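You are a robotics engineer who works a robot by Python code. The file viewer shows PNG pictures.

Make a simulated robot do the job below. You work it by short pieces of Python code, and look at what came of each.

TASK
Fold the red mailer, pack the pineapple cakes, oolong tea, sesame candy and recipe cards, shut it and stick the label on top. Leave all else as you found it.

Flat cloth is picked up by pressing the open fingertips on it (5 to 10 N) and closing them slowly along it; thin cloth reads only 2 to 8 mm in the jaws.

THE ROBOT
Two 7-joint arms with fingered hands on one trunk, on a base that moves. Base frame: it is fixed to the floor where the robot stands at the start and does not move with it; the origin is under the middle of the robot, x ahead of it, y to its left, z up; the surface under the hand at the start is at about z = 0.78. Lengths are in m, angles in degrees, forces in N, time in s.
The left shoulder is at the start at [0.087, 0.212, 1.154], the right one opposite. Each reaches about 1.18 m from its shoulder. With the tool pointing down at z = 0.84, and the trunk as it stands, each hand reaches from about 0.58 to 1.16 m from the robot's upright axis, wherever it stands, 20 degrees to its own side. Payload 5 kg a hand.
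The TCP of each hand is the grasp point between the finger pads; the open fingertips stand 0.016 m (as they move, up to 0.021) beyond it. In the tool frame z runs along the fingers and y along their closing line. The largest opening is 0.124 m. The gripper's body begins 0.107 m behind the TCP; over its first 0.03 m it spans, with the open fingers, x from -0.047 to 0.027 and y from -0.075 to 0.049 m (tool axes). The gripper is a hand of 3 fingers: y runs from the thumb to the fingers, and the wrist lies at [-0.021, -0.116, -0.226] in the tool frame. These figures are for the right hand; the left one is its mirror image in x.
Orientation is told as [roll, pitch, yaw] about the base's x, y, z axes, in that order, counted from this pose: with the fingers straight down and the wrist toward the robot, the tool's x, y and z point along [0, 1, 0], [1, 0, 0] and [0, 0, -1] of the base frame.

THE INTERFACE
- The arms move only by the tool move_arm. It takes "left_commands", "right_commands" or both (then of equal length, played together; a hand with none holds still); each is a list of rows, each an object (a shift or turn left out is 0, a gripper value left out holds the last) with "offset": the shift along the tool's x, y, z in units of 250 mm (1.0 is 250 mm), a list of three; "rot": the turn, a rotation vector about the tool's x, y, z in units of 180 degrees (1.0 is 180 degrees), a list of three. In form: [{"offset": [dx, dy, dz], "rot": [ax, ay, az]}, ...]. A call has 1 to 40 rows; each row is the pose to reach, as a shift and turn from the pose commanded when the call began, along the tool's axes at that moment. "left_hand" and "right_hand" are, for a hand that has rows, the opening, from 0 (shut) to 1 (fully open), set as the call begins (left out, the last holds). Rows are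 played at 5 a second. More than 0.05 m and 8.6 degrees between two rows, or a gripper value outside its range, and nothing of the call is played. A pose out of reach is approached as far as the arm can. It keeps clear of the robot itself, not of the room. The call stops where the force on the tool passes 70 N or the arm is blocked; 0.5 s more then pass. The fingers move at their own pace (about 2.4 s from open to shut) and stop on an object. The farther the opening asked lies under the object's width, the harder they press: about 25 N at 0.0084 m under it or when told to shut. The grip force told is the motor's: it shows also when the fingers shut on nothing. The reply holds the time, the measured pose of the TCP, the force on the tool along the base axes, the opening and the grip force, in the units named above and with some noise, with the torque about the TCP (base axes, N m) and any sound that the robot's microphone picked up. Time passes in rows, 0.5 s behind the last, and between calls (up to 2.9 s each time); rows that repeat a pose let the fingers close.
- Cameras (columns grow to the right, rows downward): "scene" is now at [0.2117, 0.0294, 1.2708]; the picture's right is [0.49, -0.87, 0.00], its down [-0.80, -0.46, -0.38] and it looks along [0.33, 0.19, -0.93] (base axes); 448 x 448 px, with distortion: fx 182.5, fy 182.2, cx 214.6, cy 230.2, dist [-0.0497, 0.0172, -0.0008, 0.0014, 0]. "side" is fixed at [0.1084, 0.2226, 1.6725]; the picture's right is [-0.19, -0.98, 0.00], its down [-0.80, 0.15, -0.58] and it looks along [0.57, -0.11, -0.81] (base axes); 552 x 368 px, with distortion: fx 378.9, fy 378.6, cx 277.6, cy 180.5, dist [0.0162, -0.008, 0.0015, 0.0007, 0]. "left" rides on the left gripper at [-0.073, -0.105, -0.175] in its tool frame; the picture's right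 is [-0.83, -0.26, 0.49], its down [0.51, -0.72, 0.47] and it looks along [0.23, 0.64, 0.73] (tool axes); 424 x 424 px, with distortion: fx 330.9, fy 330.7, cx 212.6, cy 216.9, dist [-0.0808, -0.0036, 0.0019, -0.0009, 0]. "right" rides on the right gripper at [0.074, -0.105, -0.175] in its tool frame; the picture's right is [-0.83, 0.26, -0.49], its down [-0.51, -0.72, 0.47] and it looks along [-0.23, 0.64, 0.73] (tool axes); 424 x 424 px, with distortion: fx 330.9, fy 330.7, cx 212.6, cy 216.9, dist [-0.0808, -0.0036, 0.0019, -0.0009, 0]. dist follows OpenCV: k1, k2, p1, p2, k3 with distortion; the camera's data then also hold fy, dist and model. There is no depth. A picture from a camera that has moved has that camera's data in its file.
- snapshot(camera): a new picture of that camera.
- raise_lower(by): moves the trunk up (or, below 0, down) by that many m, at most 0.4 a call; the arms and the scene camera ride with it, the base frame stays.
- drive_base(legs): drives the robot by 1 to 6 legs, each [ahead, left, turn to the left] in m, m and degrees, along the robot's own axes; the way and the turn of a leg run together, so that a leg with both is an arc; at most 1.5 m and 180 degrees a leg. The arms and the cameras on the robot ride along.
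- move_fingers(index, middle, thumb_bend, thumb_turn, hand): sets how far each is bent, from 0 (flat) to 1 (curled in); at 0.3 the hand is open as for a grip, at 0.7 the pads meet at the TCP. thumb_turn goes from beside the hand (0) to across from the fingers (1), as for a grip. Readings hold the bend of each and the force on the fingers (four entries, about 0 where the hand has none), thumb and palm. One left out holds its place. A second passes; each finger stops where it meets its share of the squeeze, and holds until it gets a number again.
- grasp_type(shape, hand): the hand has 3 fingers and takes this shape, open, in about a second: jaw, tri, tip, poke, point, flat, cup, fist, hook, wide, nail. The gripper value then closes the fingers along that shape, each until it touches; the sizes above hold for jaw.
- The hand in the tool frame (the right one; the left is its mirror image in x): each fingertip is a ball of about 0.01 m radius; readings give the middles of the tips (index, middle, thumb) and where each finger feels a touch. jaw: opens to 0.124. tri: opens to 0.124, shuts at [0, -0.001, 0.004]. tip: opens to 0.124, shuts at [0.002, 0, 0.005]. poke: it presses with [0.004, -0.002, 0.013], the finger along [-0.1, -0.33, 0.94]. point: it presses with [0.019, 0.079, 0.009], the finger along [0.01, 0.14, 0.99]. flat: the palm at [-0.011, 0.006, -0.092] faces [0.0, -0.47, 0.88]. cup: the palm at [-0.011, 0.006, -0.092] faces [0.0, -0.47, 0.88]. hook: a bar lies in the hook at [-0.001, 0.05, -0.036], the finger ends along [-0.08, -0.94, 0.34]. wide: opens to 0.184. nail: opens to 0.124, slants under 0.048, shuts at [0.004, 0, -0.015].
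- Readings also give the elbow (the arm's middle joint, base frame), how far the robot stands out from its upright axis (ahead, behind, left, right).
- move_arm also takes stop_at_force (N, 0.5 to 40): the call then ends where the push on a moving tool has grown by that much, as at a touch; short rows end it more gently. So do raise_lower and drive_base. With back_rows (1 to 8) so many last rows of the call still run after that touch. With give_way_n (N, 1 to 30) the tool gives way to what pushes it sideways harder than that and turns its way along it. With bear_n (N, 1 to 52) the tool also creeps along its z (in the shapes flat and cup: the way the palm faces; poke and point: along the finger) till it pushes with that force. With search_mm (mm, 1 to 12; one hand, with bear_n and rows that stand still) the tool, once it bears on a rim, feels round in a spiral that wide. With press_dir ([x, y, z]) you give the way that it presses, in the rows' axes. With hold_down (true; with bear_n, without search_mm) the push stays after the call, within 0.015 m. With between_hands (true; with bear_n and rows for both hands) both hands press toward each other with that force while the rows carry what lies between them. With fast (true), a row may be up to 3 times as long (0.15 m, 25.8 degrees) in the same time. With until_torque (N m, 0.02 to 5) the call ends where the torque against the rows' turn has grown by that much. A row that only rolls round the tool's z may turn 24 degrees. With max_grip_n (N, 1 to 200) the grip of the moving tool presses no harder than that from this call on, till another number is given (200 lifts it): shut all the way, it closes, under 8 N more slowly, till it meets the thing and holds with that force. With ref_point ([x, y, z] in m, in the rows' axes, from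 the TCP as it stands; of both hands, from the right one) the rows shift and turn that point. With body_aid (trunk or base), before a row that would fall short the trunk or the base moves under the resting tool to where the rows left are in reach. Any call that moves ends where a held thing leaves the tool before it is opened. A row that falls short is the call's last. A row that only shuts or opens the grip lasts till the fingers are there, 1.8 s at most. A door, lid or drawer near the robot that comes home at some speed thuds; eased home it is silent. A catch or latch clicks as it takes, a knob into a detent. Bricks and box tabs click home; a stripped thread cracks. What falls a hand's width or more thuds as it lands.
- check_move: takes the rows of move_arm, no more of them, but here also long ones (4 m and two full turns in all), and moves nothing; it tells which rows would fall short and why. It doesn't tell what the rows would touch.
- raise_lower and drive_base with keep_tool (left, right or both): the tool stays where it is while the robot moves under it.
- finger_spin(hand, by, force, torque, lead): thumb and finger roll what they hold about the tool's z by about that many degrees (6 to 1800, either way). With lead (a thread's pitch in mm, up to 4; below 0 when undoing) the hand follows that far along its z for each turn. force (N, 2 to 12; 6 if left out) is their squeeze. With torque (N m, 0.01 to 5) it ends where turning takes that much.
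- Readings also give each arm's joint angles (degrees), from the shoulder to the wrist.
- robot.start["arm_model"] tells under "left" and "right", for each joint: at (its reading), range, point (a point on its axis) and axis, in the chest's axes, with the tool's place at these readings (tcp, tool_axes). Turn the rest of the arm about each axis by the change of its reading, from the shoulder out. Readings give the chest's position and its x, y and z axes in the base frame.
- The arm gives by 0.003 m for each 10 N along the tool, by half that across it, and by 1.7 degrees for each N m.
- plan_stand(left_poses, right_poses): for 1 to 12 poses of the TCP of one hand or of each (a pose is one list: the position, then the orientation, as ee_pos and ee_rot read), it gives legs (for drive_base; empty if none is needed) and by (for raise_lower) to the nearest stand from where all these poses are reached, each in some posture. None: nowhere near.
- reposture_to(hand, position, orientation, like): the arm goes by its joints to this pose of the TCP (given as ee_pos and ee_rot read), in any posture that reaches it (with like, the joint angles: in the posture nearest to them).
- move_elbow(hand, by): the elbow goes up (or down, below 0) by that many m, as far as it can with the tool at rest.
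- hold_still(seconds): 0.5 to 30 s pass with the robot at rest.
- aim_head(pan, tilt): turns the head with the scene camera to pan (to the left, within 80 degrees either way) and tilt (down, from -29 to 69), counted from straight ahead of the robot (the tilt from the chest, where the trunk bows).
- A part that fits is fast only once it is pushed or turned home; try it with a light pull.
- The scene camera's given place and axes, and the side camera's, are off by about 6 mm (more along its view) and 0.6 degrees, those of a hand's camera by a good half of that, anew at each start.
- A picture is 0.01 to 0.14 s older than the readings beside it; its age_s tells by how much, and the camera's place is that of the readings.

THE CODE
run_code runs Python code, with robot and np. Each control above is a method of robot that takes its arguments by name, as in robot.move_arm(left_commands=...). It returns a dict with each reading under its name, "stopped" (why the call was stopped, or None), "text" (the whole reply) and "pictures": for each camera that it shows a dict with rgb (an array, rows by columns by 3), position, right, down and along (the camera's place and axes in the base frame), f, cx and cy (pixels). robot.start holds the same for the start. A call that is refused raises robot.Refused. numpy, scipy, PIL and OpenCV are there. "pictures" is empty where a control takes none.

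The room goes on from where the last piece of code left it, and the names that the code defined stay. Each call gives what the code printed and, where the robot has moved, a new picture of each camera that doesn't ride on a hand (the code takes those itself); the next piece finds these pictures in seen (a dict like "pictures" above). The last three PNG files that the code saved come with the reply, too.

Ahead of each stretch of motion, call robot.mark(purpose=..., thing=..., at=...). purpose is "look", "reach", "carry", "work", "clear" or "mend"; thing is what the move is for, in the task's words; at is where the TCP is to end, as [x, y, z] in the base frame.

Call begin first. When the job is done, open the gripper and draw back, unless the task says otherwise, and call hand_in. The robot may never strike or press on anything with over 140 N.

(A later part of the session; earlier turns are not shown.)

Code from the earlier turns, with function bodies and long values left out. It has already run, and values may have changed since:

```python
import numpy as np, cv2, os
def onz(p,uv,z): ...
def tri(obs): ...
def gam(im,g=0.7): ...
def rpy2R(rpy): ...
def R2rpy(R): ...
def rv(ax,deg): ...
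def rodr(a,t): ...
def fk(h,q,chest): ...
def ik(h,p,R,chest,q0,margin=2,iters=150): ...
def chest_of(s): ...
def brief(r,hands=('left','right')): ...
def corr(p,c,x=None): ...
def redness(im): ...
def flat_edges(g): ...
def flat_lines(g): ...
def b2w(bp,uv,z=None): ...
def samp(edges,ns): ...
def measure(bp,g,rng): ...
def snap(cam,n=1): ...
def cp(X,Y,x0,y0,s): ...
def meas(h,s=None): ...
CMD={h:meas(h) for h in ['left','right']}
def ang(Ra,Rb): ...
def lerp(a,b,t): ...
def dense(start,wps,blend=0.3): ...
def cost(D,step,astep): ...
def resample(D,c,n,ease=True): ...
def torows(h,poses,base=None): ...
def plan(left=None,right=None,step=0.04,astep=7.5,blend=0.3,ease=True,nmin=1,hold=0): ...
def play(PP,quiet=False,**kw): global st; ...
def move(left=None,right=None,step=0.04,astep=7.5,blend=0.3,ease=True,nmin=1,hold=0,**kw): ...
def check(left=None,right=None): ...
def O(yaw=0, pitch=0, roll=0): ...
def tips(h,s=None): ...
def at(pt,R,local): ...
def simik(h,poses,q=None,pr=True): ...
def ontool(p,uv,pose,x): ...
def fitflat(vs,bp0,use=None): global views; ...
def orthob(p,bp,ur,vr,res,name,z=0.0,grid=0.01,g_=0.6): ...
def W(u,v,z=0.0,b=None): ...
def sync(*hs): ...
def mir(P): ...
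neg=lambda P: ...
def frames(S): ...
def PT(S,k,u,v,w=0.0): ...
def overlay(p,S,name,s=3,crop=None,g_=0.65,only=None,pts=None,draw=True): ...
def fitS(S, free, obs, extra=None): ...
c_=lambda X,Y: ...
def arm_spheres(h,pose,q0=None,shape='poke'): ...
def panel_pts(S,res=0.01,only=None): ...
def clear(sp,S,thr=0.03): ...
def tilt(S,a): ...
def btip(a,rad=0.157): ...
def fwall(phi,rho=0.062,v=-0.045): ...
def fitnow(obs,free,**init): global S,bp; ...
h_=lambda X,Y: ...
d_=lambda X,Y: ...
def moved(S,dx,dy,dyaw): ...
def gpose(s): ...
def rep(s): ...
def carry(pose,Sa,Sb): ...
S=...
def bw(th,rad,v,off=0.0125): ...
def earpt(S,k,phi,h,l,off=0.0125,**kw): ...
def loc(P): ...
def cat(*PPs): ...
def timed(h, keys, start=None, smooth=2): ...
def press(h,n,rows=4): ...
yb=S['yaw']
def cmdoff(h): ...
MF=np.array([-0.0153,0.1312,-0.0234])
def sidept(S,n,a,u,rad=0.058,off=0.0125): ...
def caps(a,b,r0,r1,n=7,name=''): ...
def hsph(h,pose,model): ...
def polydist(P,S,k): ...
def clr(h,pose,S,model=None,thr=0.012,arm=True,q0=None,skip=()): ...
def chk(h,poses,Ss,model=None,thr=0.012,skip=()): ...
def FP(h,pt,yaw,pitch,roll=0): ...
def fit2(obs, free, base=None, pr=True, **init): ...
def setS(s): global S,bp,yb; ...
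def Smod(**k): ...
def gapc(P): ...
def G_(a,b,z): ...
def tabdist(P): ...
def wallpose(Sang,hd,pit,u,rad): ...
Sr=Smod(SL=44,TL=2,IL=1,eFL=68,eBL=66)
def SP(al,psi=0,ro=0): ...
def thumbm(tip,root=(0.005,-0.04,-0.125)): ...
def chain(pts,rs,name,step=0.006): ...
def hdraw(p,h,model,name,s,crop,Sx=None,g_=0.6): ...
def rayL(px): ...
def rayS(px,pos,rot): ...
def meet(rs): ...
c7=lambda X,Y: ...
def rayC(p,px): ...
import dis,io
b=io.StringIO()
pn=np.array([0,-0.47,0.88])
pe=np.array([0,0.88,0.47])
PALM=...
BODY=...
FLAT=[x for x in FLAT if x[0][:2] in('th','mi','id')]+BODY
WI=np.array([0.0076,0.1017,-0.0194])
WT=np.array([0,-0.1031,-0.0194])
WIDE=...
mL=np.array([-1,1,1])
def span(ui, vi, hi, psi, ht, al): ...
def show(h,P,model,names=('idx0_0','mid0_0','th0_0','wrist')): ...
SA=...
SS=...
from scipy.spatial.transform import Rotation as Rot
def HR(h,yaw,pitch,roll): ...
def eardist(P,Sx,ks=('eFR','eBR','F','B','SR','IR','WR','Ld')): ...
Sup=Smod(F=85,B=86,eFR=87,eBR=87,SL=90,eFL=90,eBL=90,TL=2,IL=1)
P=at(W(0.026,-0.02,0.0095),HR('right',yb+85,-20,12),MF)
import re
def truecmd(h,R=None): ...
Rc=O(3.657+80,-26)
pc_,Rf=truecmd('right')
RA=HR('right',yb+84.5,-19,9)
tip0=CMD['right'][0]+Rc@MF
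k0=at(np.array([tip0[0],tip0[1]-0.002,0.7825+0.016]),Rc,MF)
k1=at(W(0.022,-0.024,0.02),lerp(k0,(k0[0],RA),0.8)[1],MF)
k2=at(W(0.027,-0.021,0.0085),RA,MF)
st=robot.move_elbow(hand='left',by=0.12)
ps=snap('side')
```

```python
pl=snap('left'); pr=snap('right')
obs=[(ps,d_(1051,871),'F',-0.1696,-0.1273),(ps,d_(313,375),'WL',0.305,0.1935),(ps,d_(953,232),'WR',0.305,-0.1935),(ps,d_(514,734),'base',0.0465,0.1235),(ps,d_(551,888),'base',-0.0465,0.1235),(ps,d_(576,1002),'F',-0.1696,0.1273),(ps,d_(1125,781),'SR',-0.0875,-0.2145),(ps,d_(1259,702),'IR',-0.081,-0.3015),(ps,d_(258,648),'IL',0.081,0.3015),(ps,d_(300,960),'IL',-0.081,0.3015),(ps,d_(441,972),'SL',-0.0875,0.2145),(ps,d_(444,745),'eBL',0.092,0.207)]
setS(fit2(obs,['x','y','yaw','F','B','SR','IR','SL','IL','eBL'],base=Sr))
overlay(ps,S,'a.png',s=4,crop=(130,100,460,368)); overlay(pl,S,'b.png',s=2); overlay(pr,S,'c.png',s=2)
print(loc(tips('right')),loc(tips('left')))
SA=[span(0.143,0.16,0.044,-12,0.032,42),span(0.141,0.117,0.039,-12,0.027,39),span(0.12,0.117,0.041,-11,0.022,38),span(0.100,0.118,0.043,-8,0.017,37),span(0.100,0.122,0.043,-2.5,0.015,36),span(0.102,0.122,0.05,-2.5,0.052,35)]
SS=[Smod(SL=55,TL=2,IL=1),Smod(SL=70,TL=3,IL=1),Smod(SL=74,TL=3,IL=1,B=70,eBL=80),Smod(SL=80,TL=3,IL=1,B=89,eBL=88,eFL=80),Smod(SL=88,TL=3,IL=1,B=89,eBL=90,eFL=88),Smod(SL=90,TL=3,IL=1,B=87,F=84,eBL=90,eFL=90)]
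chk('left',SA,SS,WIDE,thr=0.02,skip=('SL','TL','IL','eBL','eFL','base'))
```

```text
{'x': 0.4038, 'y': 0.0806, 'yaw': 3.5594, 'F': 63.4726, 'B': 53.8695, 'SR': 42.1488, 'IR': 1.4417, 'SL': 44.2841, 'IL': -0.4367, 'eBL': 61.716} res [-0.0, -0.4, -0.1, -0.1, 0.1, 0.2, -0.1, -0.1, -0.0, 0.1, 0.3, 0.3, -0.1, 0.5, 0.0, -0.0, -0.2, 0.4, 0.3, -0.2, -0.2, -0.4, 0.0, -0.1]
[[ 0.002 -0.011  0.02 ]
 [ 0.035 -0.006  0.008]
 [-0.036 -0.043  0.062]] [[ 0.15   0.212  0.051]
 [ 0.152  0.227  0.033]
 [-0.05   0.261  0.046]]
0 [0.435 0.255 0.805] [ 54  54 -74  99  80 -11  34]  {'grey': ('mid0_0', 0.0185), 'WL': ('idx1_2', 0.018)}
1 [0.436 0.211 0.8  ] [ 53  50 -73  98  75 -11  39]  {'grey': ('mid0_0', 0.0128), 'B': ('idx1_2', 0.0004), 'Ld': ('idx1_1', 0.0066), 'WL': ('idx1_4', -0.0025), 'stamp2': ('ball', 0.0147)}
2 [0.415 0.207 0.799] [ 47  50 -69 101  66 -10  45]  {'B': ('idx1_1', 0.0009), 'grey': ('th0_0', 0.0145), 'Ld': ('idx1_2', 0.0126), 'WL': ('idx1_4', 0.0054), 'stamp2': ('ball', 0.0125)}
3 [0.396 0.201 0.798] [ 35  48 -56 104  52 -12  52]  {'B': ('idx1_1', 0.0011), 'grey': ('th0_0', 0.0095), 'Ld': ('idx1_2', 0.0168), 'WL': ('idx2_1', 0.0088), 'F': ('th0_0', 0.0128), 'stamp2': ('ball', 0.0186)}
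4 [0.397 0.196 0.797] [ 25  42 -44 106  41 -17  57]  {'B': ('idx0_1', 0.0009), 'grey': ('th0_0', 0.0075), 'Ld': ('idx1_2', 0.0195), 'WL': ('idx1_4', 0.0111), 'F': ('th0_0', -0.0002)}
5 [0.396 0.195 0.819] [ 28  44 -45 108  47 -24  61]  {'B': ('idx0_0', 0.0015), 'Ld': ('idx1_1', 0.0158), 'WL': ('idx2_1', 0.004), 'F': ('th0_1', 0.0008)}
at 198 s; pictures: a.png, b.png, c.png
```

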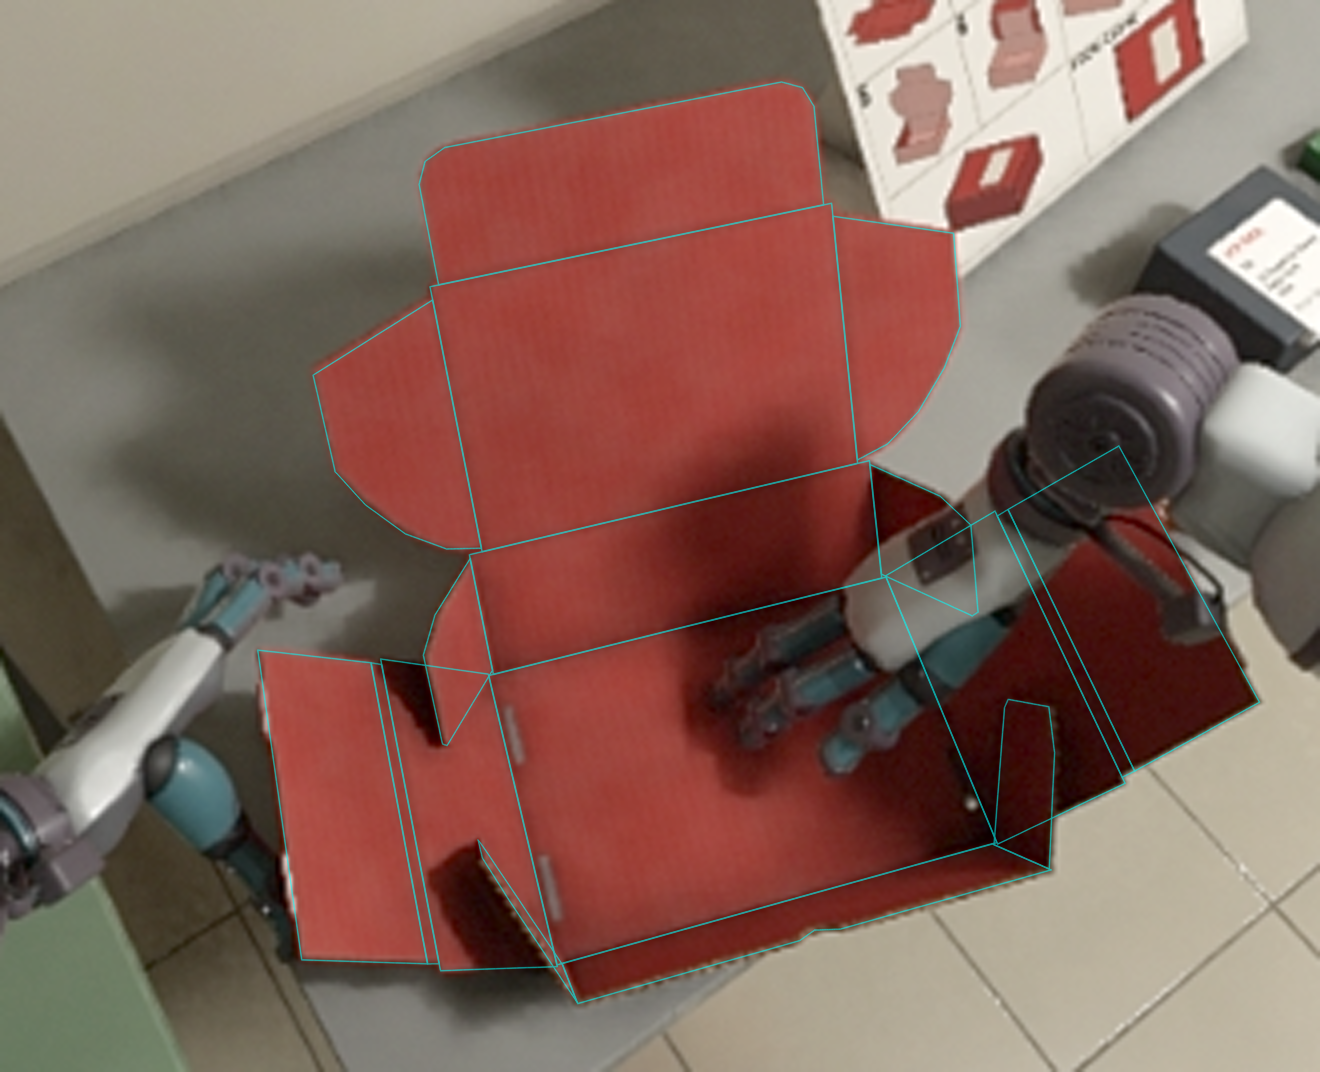

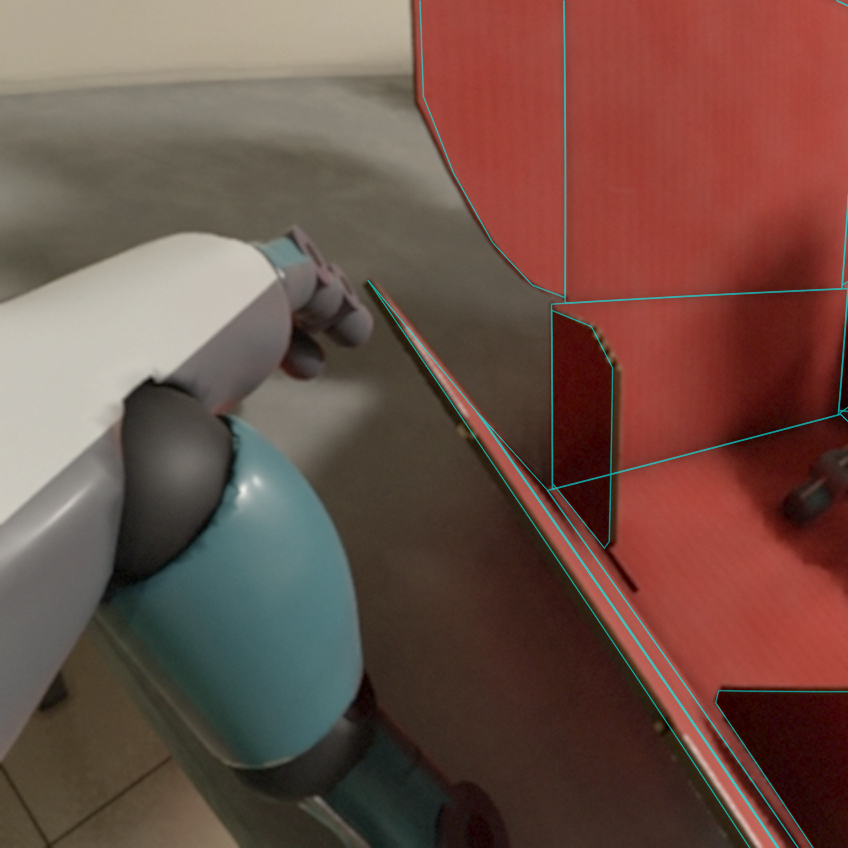

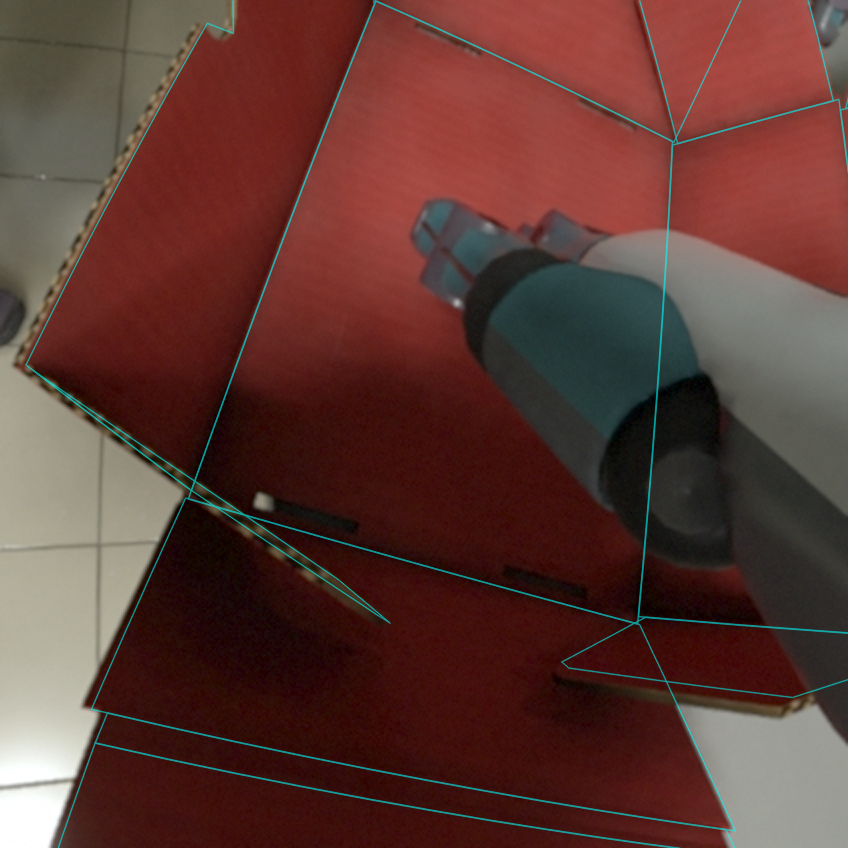

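```python
sync('right'); press('right',25,rows=3)
SA=[span(0.146,0.16,0.044,-12,0.032,42),span(0.145,0.117,0.040,-12,0.027,39),span(0.122,0.116,0.045,-11,0.024,38),span(0.1005,0.117,0.049,-8,0.018,37)]
print(show('left',SA[-1],WIDE))
robot.mark(purpose='work',thing='back wall of the red mailer',at=list(map(float,SA[-1][0])))
play({'left':timed('left',list(zip([4,8,12,16],SA)))})
print(st['right_ft_force'],st['right_finger forces'],st['right_fingertips'],st['left_fingertips'],st['left_touch'])
ps=snap('side'); pl=snap('left'); pr=snap('right')
Sx=Smod(SL=80,TL=3,IL=1,B=88,eBL=88,eFL=80,eBR=87)
overlay(ps,Sx,'a.png',s=4,crop=(130,100,460,368)); overlay(pl,Sx,'b.png',s=2); overlay(pr,Sx,'c.png',s=2)
```

```text
t 199.2 stopped: None
right pos [0.406, -0.0534, 0.8007] rot [5.5, 14.8, 83.2] F [-4.2, -7.5, 21.9] T [2.71, -0.62, 0.17] gap 0.1191 gf 0.0 ff [0.0, 21.8, 0.1, 0.1, 0.1, 0.0] 
   q [52.0, 44.5, -52.3, 96.1, 74.1, -76.7, -43.1] elbow [0.0879, -0.3744, 1.0703]
  >> right joints allow a turn about the tool's z of: [200.0, -150.0]
{'mid0_0': [0.104, 0.129, 0.03], 'idx0_0': [0.1, 0.117, 0.049], 'th0_0': [-0.099, 0.15, 0.018], 'wrist': [-0.1, 0.329, 0.123]}
t 202.9 stopped: None
left pos [0.4001, 0.2036, 0.8054] rot [-53.3, -6.7, -3.9] F [7.5, 4.3, 0.4] T [-0.16, 0.3, 0.17] gap 0.1837 gf 0.0 ff [8.2, 0.1, 0.0, 0.0, 0.0, 0.1] 
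   q [33.4, 47.5, -54.0, 104.3, 53.0, -12.0, 50.2] elbow [-0.0263, 0.6944, 1.0251]
  >> left joints allow a turn about the tool's z of: [360.0, -150.0]
[-5.4, -6.3, 24.9] [0.0, 25.4, 0.0, 0.0, 0.1, 0.0] [[0.0169, 0.118, -0.0312], [-0.0137, 0.1307, -0.0237], [0.0512, 0.0694, -0.0578]] [[-0.0085, 0.1021, -0.0209], [0.0153, 0.1008, -0.018], [0.0, -0.1041, -0.0202]] [[-0.0164, 0.0828, -0.0529], None, None]
at 203 s; pictures: scene, side, a.png, b.png, c.png
```

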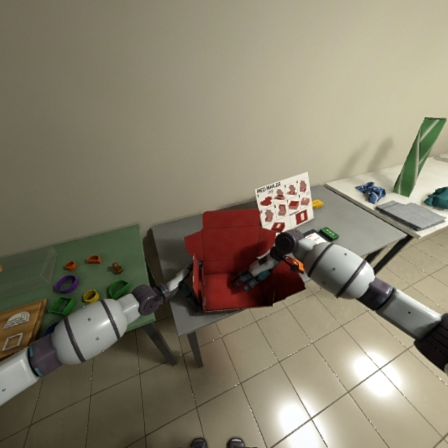

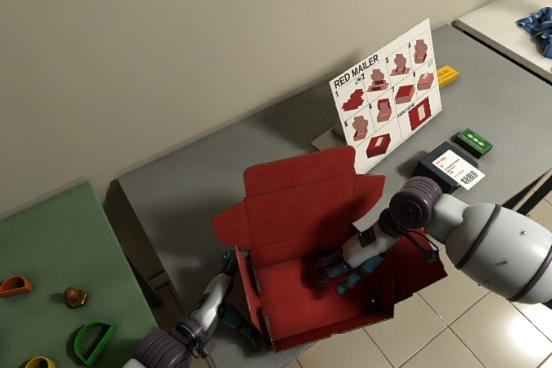

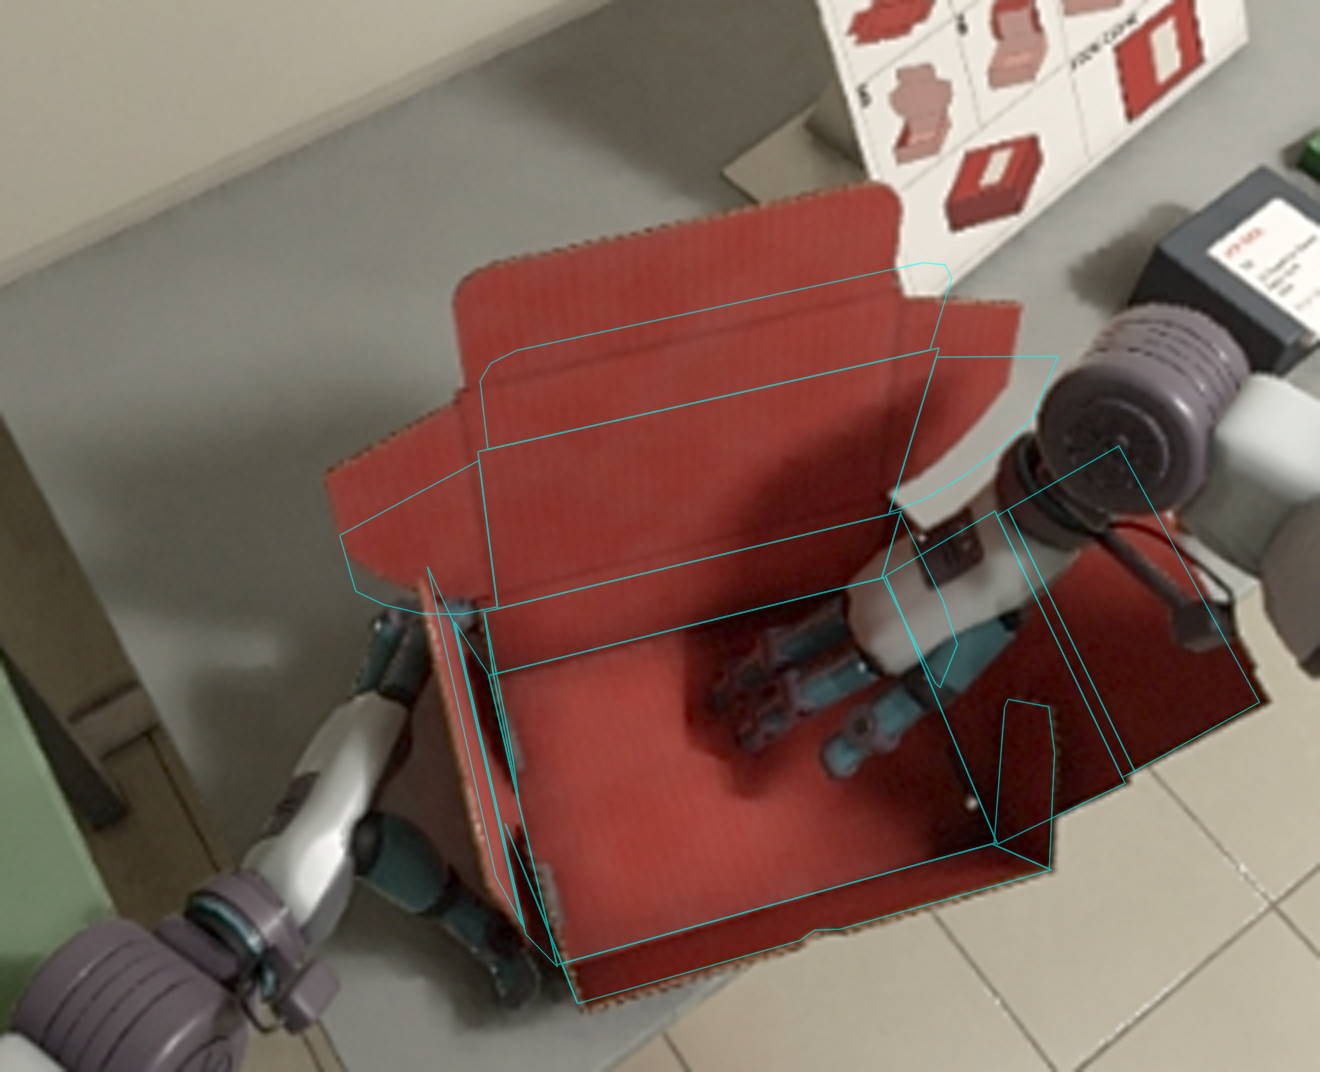

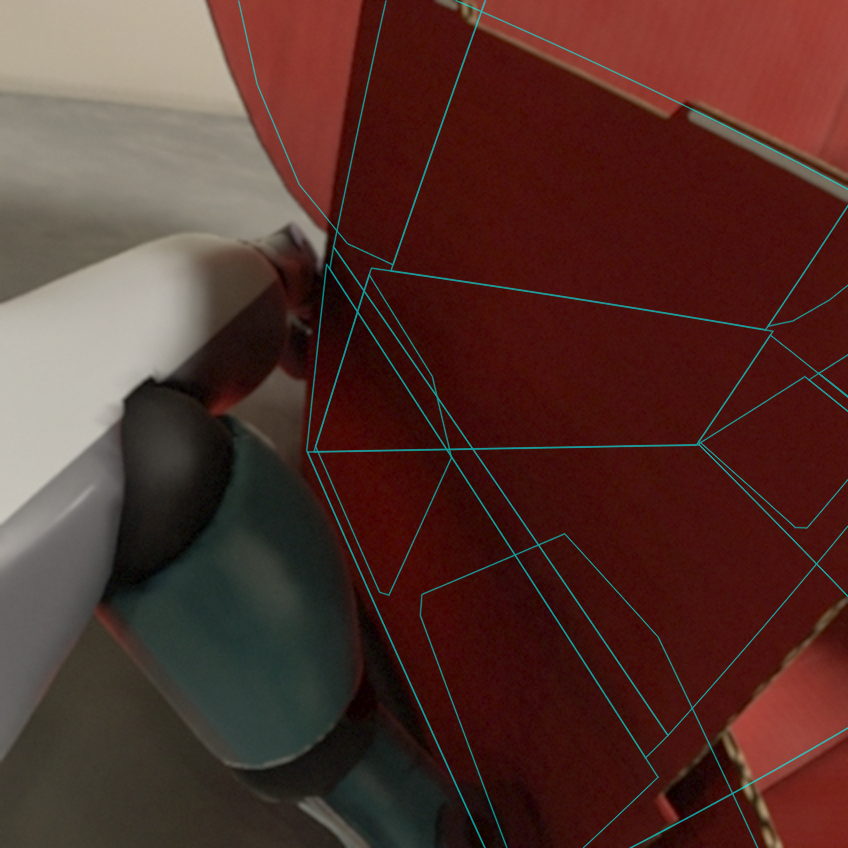

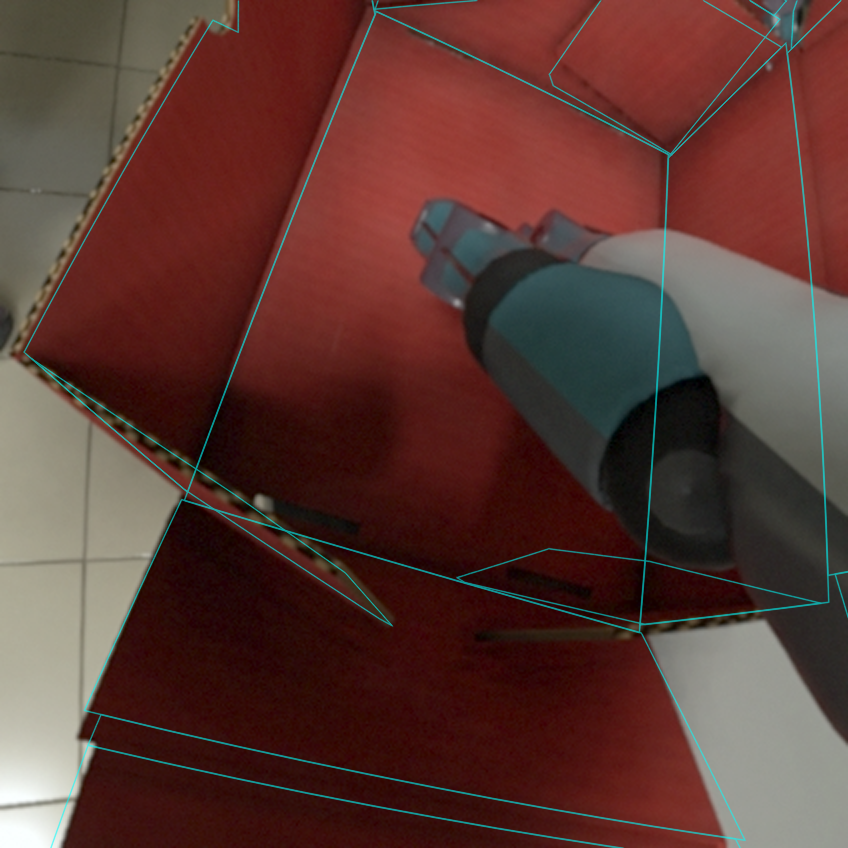

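```python
obs=[(ps,d_(1050,871),'F',-0.1696,-0.1273),(ps,d_(325,475),'WL',0.305,0.1935),(ps,d_(1021,303),'WR',0.305,-0.1935),(ps,d_(514,737),'base',0.0465,0.1235),(ps,d_(551,892),'base',-0.0465,0.1235),(ps,d_(583,1010),'F',-0.1696,0.1273),(ps,d_(1135,783),'SR',-0.0875,-0.2145),(ps,d_(1270,703),'IR',-0.081,-0.3015),(ps,d_(888,494),'B',0.1696,-0.1273),(ps,d_(421,578),'IL',0.081,0.3015),(pr,h_(476,638),'eBR',0.092,-0.207),(pr,h_(78,738),'SR',-0.0875,-0.2145),(pr,h_(306,512),'base',-0.0465,-0.1235),(pr,h_(550,583),'base',0.0465,-0.1235)]
setS(fit2(obs,['x','y','yaw','F','B','Ld','SR','SL','eBR'],B=77,SL=78,SR=35))
def SPR(al,psi=0,ro=0):
    # right hand, pointing left; psi>0 fingers lead; ro>0 finger side up
    a=np.radians(al)
    z=np.array([0,np.cos(a),-np.sin(a)]); y=np.array([1.0,0,0]); x=np.cross(y,z)
    R=np.column_stack([x,y,z])
    cz,sz=np.cos(np.radians(yb+psi)),np.sin(np.radians(yb+psi))
    cr,sr=np.cos(np.radians(ro)),np.sin(np.radians(ro))
    return np.array([[cz,-sz,0],[sz,cz,0],[0,0,1]])@np.array([[cr,0,-sr],[0,1,0],[sr,0,cr]])@R
def thumbch(tip):
    root=np.array([0.012,-0.033,-0.114]); tip=np.array(tip); d=tip-root
    return chain([tuple(tip),tuple(root+d*0.78),tuple(root+d*0.48),tuple(root+d*0.24),tuple(root)],[0.010,0.012,0.0135,0.018,0.016],'th')
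WF=chain([(-0.0153,0.1008,-0.018),(-0.0155,0.106,-0.037),(-0.0155,0.095,-0.063),(-0.016,0.038,-0.09)],[0.010,0.0115,0.0125,0.014],'mid')+chain([tuple(WI),(0.009,0.103,-0.037),(0.013,0.089,-0.062),(0.018,0.031,-0.093)],[0.010,0.0115,0.0125,0.014],'idx')
T5=np.array([0,-0.042,0.004])
NEST=WF+thumbch(T5)+BODY
WIDE=WF+[x for x in WIDE if x[0].startswith('th')]+BODY
def mind(h,P,model,Sx,ks):
    sp=hsph(h,P,model); out={}
    for k in ks:
        m=min((polydist(c,Sx,k)-r,n) for n,c,r in sp if n!='palm' or True); out[k]=(round(float(m[0]),4),m[1])
    return out
Sup=Smod(F=87,B=88,Ld=0,eFR=90,eBR=90,SL=90,SR=90,eFL=90,eBL=90,TL=2,IL=1,TR=2,IR=1)
for psi in (16,20,24):
    R=SPR(28,psi,-14); P=at(W(-0.042,-0.1417,0.06),R,T5)
    print(psi,show('right',P,NEST,('idx0_0','mid0_0','idx2_0','th0_0','wrist')),mind('right',P,NEST,Sup,('B','SR','WR','Ld')))
chk('right',[P],Sup,NEST,thr=0.02)
```

```text
{'x': 0.4015, 'y': 0.0816, 'yaw': 4.1597, 'F': 63.5411, 'B': 79.5068, 'Ld': -2.7469, 'SR': 34.9038, 'SL': 80.3475, 'eBR': 71.9611} res [0.4, -0.0, -0.3, 0.3, -0.5, 0.0, -0.4, 0.7, 0.0, 0.7, -1.0, 0.1, -1.0, 0.6, 0.2, 0.9, 0.5, 0.7, -0.2, -0.7, 0.3, -0.0, -0.1, -0.1, 0.6, 1.1, -0.3, 0.4]
16 {'mid0_0': [0.098, -0.129, 0.022], 'idx0_0': [0.101, -0.119, 0.042], 'idx2_0': [0.104, -0.154, 0.07], 'th0_0': [-0.042, -0.142, 0.06], 'wrist': [-0.032, -0.36, 0.165]} {'B': (-0.0007, 'mid0_0'), 'SR': (-0.0009, 'mid0_0'), 'WR': (0.0107, 'idx2_4'), 'Ld': (0.0234, 'idx1_2')}
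20 {'mid0_0': [0.097, -0.12, 0.022], 'idx0_0': [0.099, -0.109, 0.042], 'idx2_0': [0.105, -0.144, 0.07], 'th0_0': [-0.042, -0.142, 0.06], 'wrist': [-0.016, -0.359, 0.165]} {'B': (-0.0021, 'mid0_0'), 'SR': (0.0003, 'th0_0'), 'WR': (0.005, 'idx2_4'), 'Ld': (0.017, 'idx1_3')}
24 {'mid0_0': [0.095, -0.11, 0.022], 'idx0_0': [0.096, -0.099, 0.042], 'idx2_0': [0.105, -0.133, 0.07], 'th0_0': [-0.042, -0.142, 0.06], 'wrist': [-0.001, -0.357, 0.165]} {'B': (-0.0039, 'mid0_0'), 'SR': (0.0003, 'th0_0'), 'WR': (-0.0006, 'idx2_4'), 'Ld': (0.0101, 'idx2_1')}
0 [ 0.408 -0.046  0.834] [ 36  45 -34  84 109 -64   1]  {'base': ('mid0_0', 0.0125), 'B': ('mid0_0', -0.0039), 'eBR': ('idx2_1', 0.002), 'SR': ('th0_0', 0.0003), 'grey': ('mid0_0', 0.0149), 'Ld': ('idx2_1', 0.0101), 'WR': ('idx2_4', -0.0006), 'TR': ('idx2_3', 0.0055), 'IR': ('idx2_3', 0.0091), 'eFR': ('th0_0', 0.0032)}
at 203 s; pictures: none, as the robot has not moved
```

```python
def spanT(ut,vt,ht,psi,hi,al):
    ro=np.degrees(np.arcsin(((hi-ht)-0.0076*np.cos(np.radians(al)))/0.2048))
    return at(W(ut,vt,ht),SP(al,psi,ro),WT)
def solveS(h,P,model,Sx,n):
    sp=hsph(h,P,model)
    for a in np.arange(35,110,1.0):
        s=dict(Sx); s.update({'S'+n:a,'T'+n:2,'I'+n:1})
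        if min(polydist(c,s,k+n)-r for _,c,r in sp for k in 'STI')>0 and a>=Sx.get('min',0): 
            # must also be on the inner side of the hand
            if a>=44 or True: return a
Srest=Smod(F=63.5,B=55,Ld=0,SL=45,SR=40,eBR=68,eBL=64,eFL=68)
LB=[span(0.130,0.124,0.046,-9,0.03,38),span(0.136,0.165,0.048,-5,0.04,39),spanT(-0.10,0.205,0.05,3,0.05,38),spanT(-0.128,0.195,0.056,8,0.052,37)]
for P in LB: print(show('left',P,WIDE),solveS('left',P,WIDE,Srest,'L'))
chk('left',LB,Srest,WIDE,thr=0.02,skip=('SL','TL','IL'))
Rc=RA
CMD['right']=truecmd('right',Rc); print(ang(truecmd('right')[1],Rc))
tipA=tips('right')[1]; print(loc(tipA),loc(CMD['right'][0]+Rc@MF))
RT=[at(tipA+[0,0,0.002],Rc,MF),at(tipA+[0,0,0.025],Rc,MF),at(W(0.05,-0.07,0.12),HR('right',yb+78,-12,12),MF),at(W(0.085,-0.17,0.165),HR('right',yb+62,-4,16),MF),at(W(0.13,-0.235,0.14),HR('right',yb+42,0,24),MF)]
chk('right',RT,Srest,FLAT,thr=0.03)
RN0=at(W(0.15,-0.235,0.075),SPR(36,16,-10),WI)
for f in (0,0.3,0.6,1): 
    P=lerp(RT[-1],RN0,f); print(f,show('right',P,NEST),clr('right',P,Srest,NEST,0.03)[0])
print(ang(RT[-1][1],RN0[1]))
```

```text
{'mid0_0': [0.132, 0.137, 0.027], 'idx0_0': [0.13, 0.124, 0.046], 'th0_0': [-0.071, 0.161, 0.03], 'wrist': [-0.062, 0.337, 0.14]} 72.0
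{'mid0_0': [0.136, 0.178, 0.029], 'idx0_0': [0.136, 0.165, 0.048], 'th0_0': [-0.068, 0.188, 0.04], 'wrist': [-0.066, 0.362, 0.154]} 55.0
{'mid0_0': [0.103, 0.224, 0.031], 'idx0_0': [0.105, 0.211, 0.05], 'th0_0': [-0.1, 0.205, 0.05], 'wrist': [-0.119, 0.38, 0.161]} 44.0
{'mid0_0': [0.072, 0.231, 0.033], 'idx0_0': [0.075, 0.219, 0.052], 'th0_0': [-0.128, 0.195, 0.056], 'wrist': [-0.16, 0.37, 0.164]} 45.0
0 [0.421 0.213 0.806] [ 41  49 -60 102  60 -14  49]  {'B': ('idx0_1', -0.0045), 'eBL': ('idx0_1', -0.0045), 'grey': ('mid0_0', 0.0196), 'Ld': ('idx0_2', 0.0072), 'WL': ('idx1_2', 0.0022), 'eFL': ('th0_4', 0.0086), 'stamp2': ('ball', 0.0143)}
1 [0.424 0.247 0.811] [ 37  51 -54 104  55 -18  55]  {}
2 [0.391 0.276 0.818] [ 22  51 -40 111  40 -23  69]  {}
3 [0.363 0.273 0.822] [ 13  47 -31 116  31 -27  76]  {}
2.5838453667972074
[[ 0.034 -0.008  0.007]] [[ 0.035 -0.013 -0.018]]
0 [ 0.403 -0.051  0.815] [ 54  44 -54  98  72 -81 -39]  {'base': ('mid0', -0.002), 'grey': ('mid0', 0.0017)}
1 [ 0.403 -0.051  0.838] [ 55  44 -53  99  73 -82 -37]  {'base': ('mid0', 0.021), 'grey': ('mid0', 0.0247)}
2 [ 0.407 -0.109  0.911] [ 55  52 -46 101  84 -82 -37]  {}
3 [ 0.412 -0.184  0.94 ] [ 48  61 -37  99  94 -73 -31]  {}
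4 [ 0.427 -0.201  0.911] [ 40  64 -33  98  94 -59 -14]  {}
0 {'mid0_0': [0.103, -0.249, 0.136], 'idx0_0': [0.093, -0.231, 0.146], 'th0_0': [-0.031, -0.304, 0.126], 'wrist': [-0.036, -0.425, 0.336]} {'IR': ('mid0_0', 0.0211)}
0.3 {'mid0_0': [0.119, -0.25, 0.114], 'idx0_0': [0.112, -0.232, 0.127], 'th0_0': [-0.021, -0.291, 0.112], 'wrist': [-0.017, -0.441, 0.302]} {'IR': ('th0_0', 0.0215)}
0.6 {'mid0_0': [0.133, -0.25, 0.09], 'idx0_0': [0.129, -0.234, 0.106], 'th0_0': [-0.009, -0.278, 0.098], 'wrist': [-0.002, -0.454, 0.264]} {'IR': ('th0_1', 0.0136)}
1 {'mid0_0': [0.149, -0.248, 0.056], 'idx0_0': [0.15, -0.235, 0.075], 'th0_0': [0.007, -0.261, 0.08], 'wrist': [0.011, -0.466, 0.21]} {'IR': ('th1_0', 0.0131)}
38.37319702751888
at 203 s; pictures: scene, side
```

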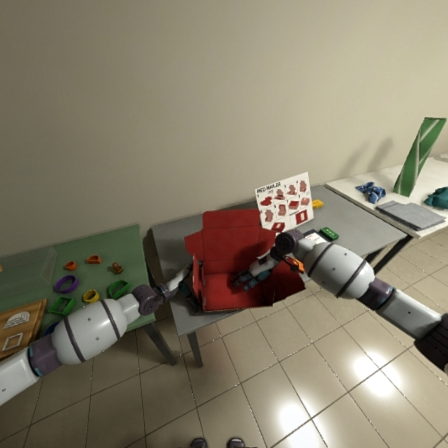

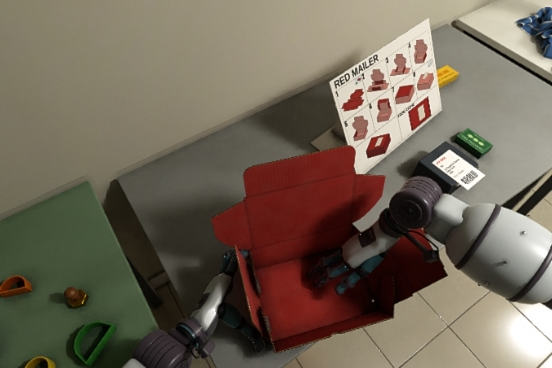

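```python
robot.mark(purpose='mend',thing='front and back walls of the red mailer, new two-hand hold',at=list(map(float,LB[-1][0])))
play({'left':timed('left',[(4,LB[0]),(7,LB[1])])},quiet=True)
CMD['right']=truecmd('right',Rc); tipA=tips('right')[1]
RT[0]=at(tipA+[0,0,0.003],Rc,MF); RT[1]=at(tipA+[0,0,0.025],Rc,MF)
RT[4]=at(W(0.135,-0.25,0.14),HR('right',yb+42,0,24),MF)
PP={'left':timed('left',[(5,LB[2]),(10,LB[3]),(19,LB[3])]),'right':timed('right',list(zip([3,5,10,15,19],RT)),smooth=1)}
play(PP)
st=robot.grasp_type(shape='wide',hand='right')
print(st['right_fingertips'],st['right_bend'])
st=robot.move_fingers(thumb_bend=0.5,thumb_turn=1.0,hand='right')
print(st['right_fingertips'],st['right_bend'],st['right_finger forces'])
ps=snap('side'); pl=snap('left'); pr=snap('right')
overlay(ps,Srest,'a.png',s=4,crop=(130,100,460,368)); overlay(pl,Srest,'b.png',s=2); overlay(pr,Srest,'c.png',s=2)
```

```text
t 210.4 stopped: None
left pos [0.3635, 0.274, 0.8236] rot [-53.0, 2.6, 12.4] F [-0.4, 0.4, 0.3] T [0.01, 0.0, 0.01] gap 0.1837 gf 0.1 ff [0.0, 0.0, 0.0, 0.0, 0.0, 0.1] 
   q [12.7, 47.0, -30.5, 116.4, 30.4, -27.3, 76.0] elbow [-0.1397, 0.7003, 1.0045]
right pos [0.4347, -0.214, 0.9108] rot [20.8, 2.2, 35.3] F [1.0, -0.1, -0.1] T [0.0, 0.0, -0.01] gap 0.1191 gf 0.0 ff [0.0, 0.0, 0.1, 0.1, 0.1, 0.1] 
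   q [40.4, 63.3, -32.5, 96.3, 95.1, -60.1, -16.1] elbow [-0.0216, -0.4791, 1.1462]
  >> left joints allow a turn about the tool's z of: [330.0, -130.0]
  >> right joints allow a turn about the tool's z of: [180.0, -150.0]
[[0.0092, 0.101, -0.0192], [-0.0147, 0.103, -0.0178], [0.0117, -0.0923, -0.0103]] [0.14, 0.16, 0.02, 0.78]
[[0.0092, 0.101, -0.0192], [-0.0147, 0.1015, -0.0183], [-0.0012, -0.0641, 0.0047]] [0.15, 0.16, 0.17, 1.0] [0.0, 0.0, 0.1, 0.0, 0.1, 0.0]
at 214 s; pictures: scene, side, a.png, b.png, c.png
```

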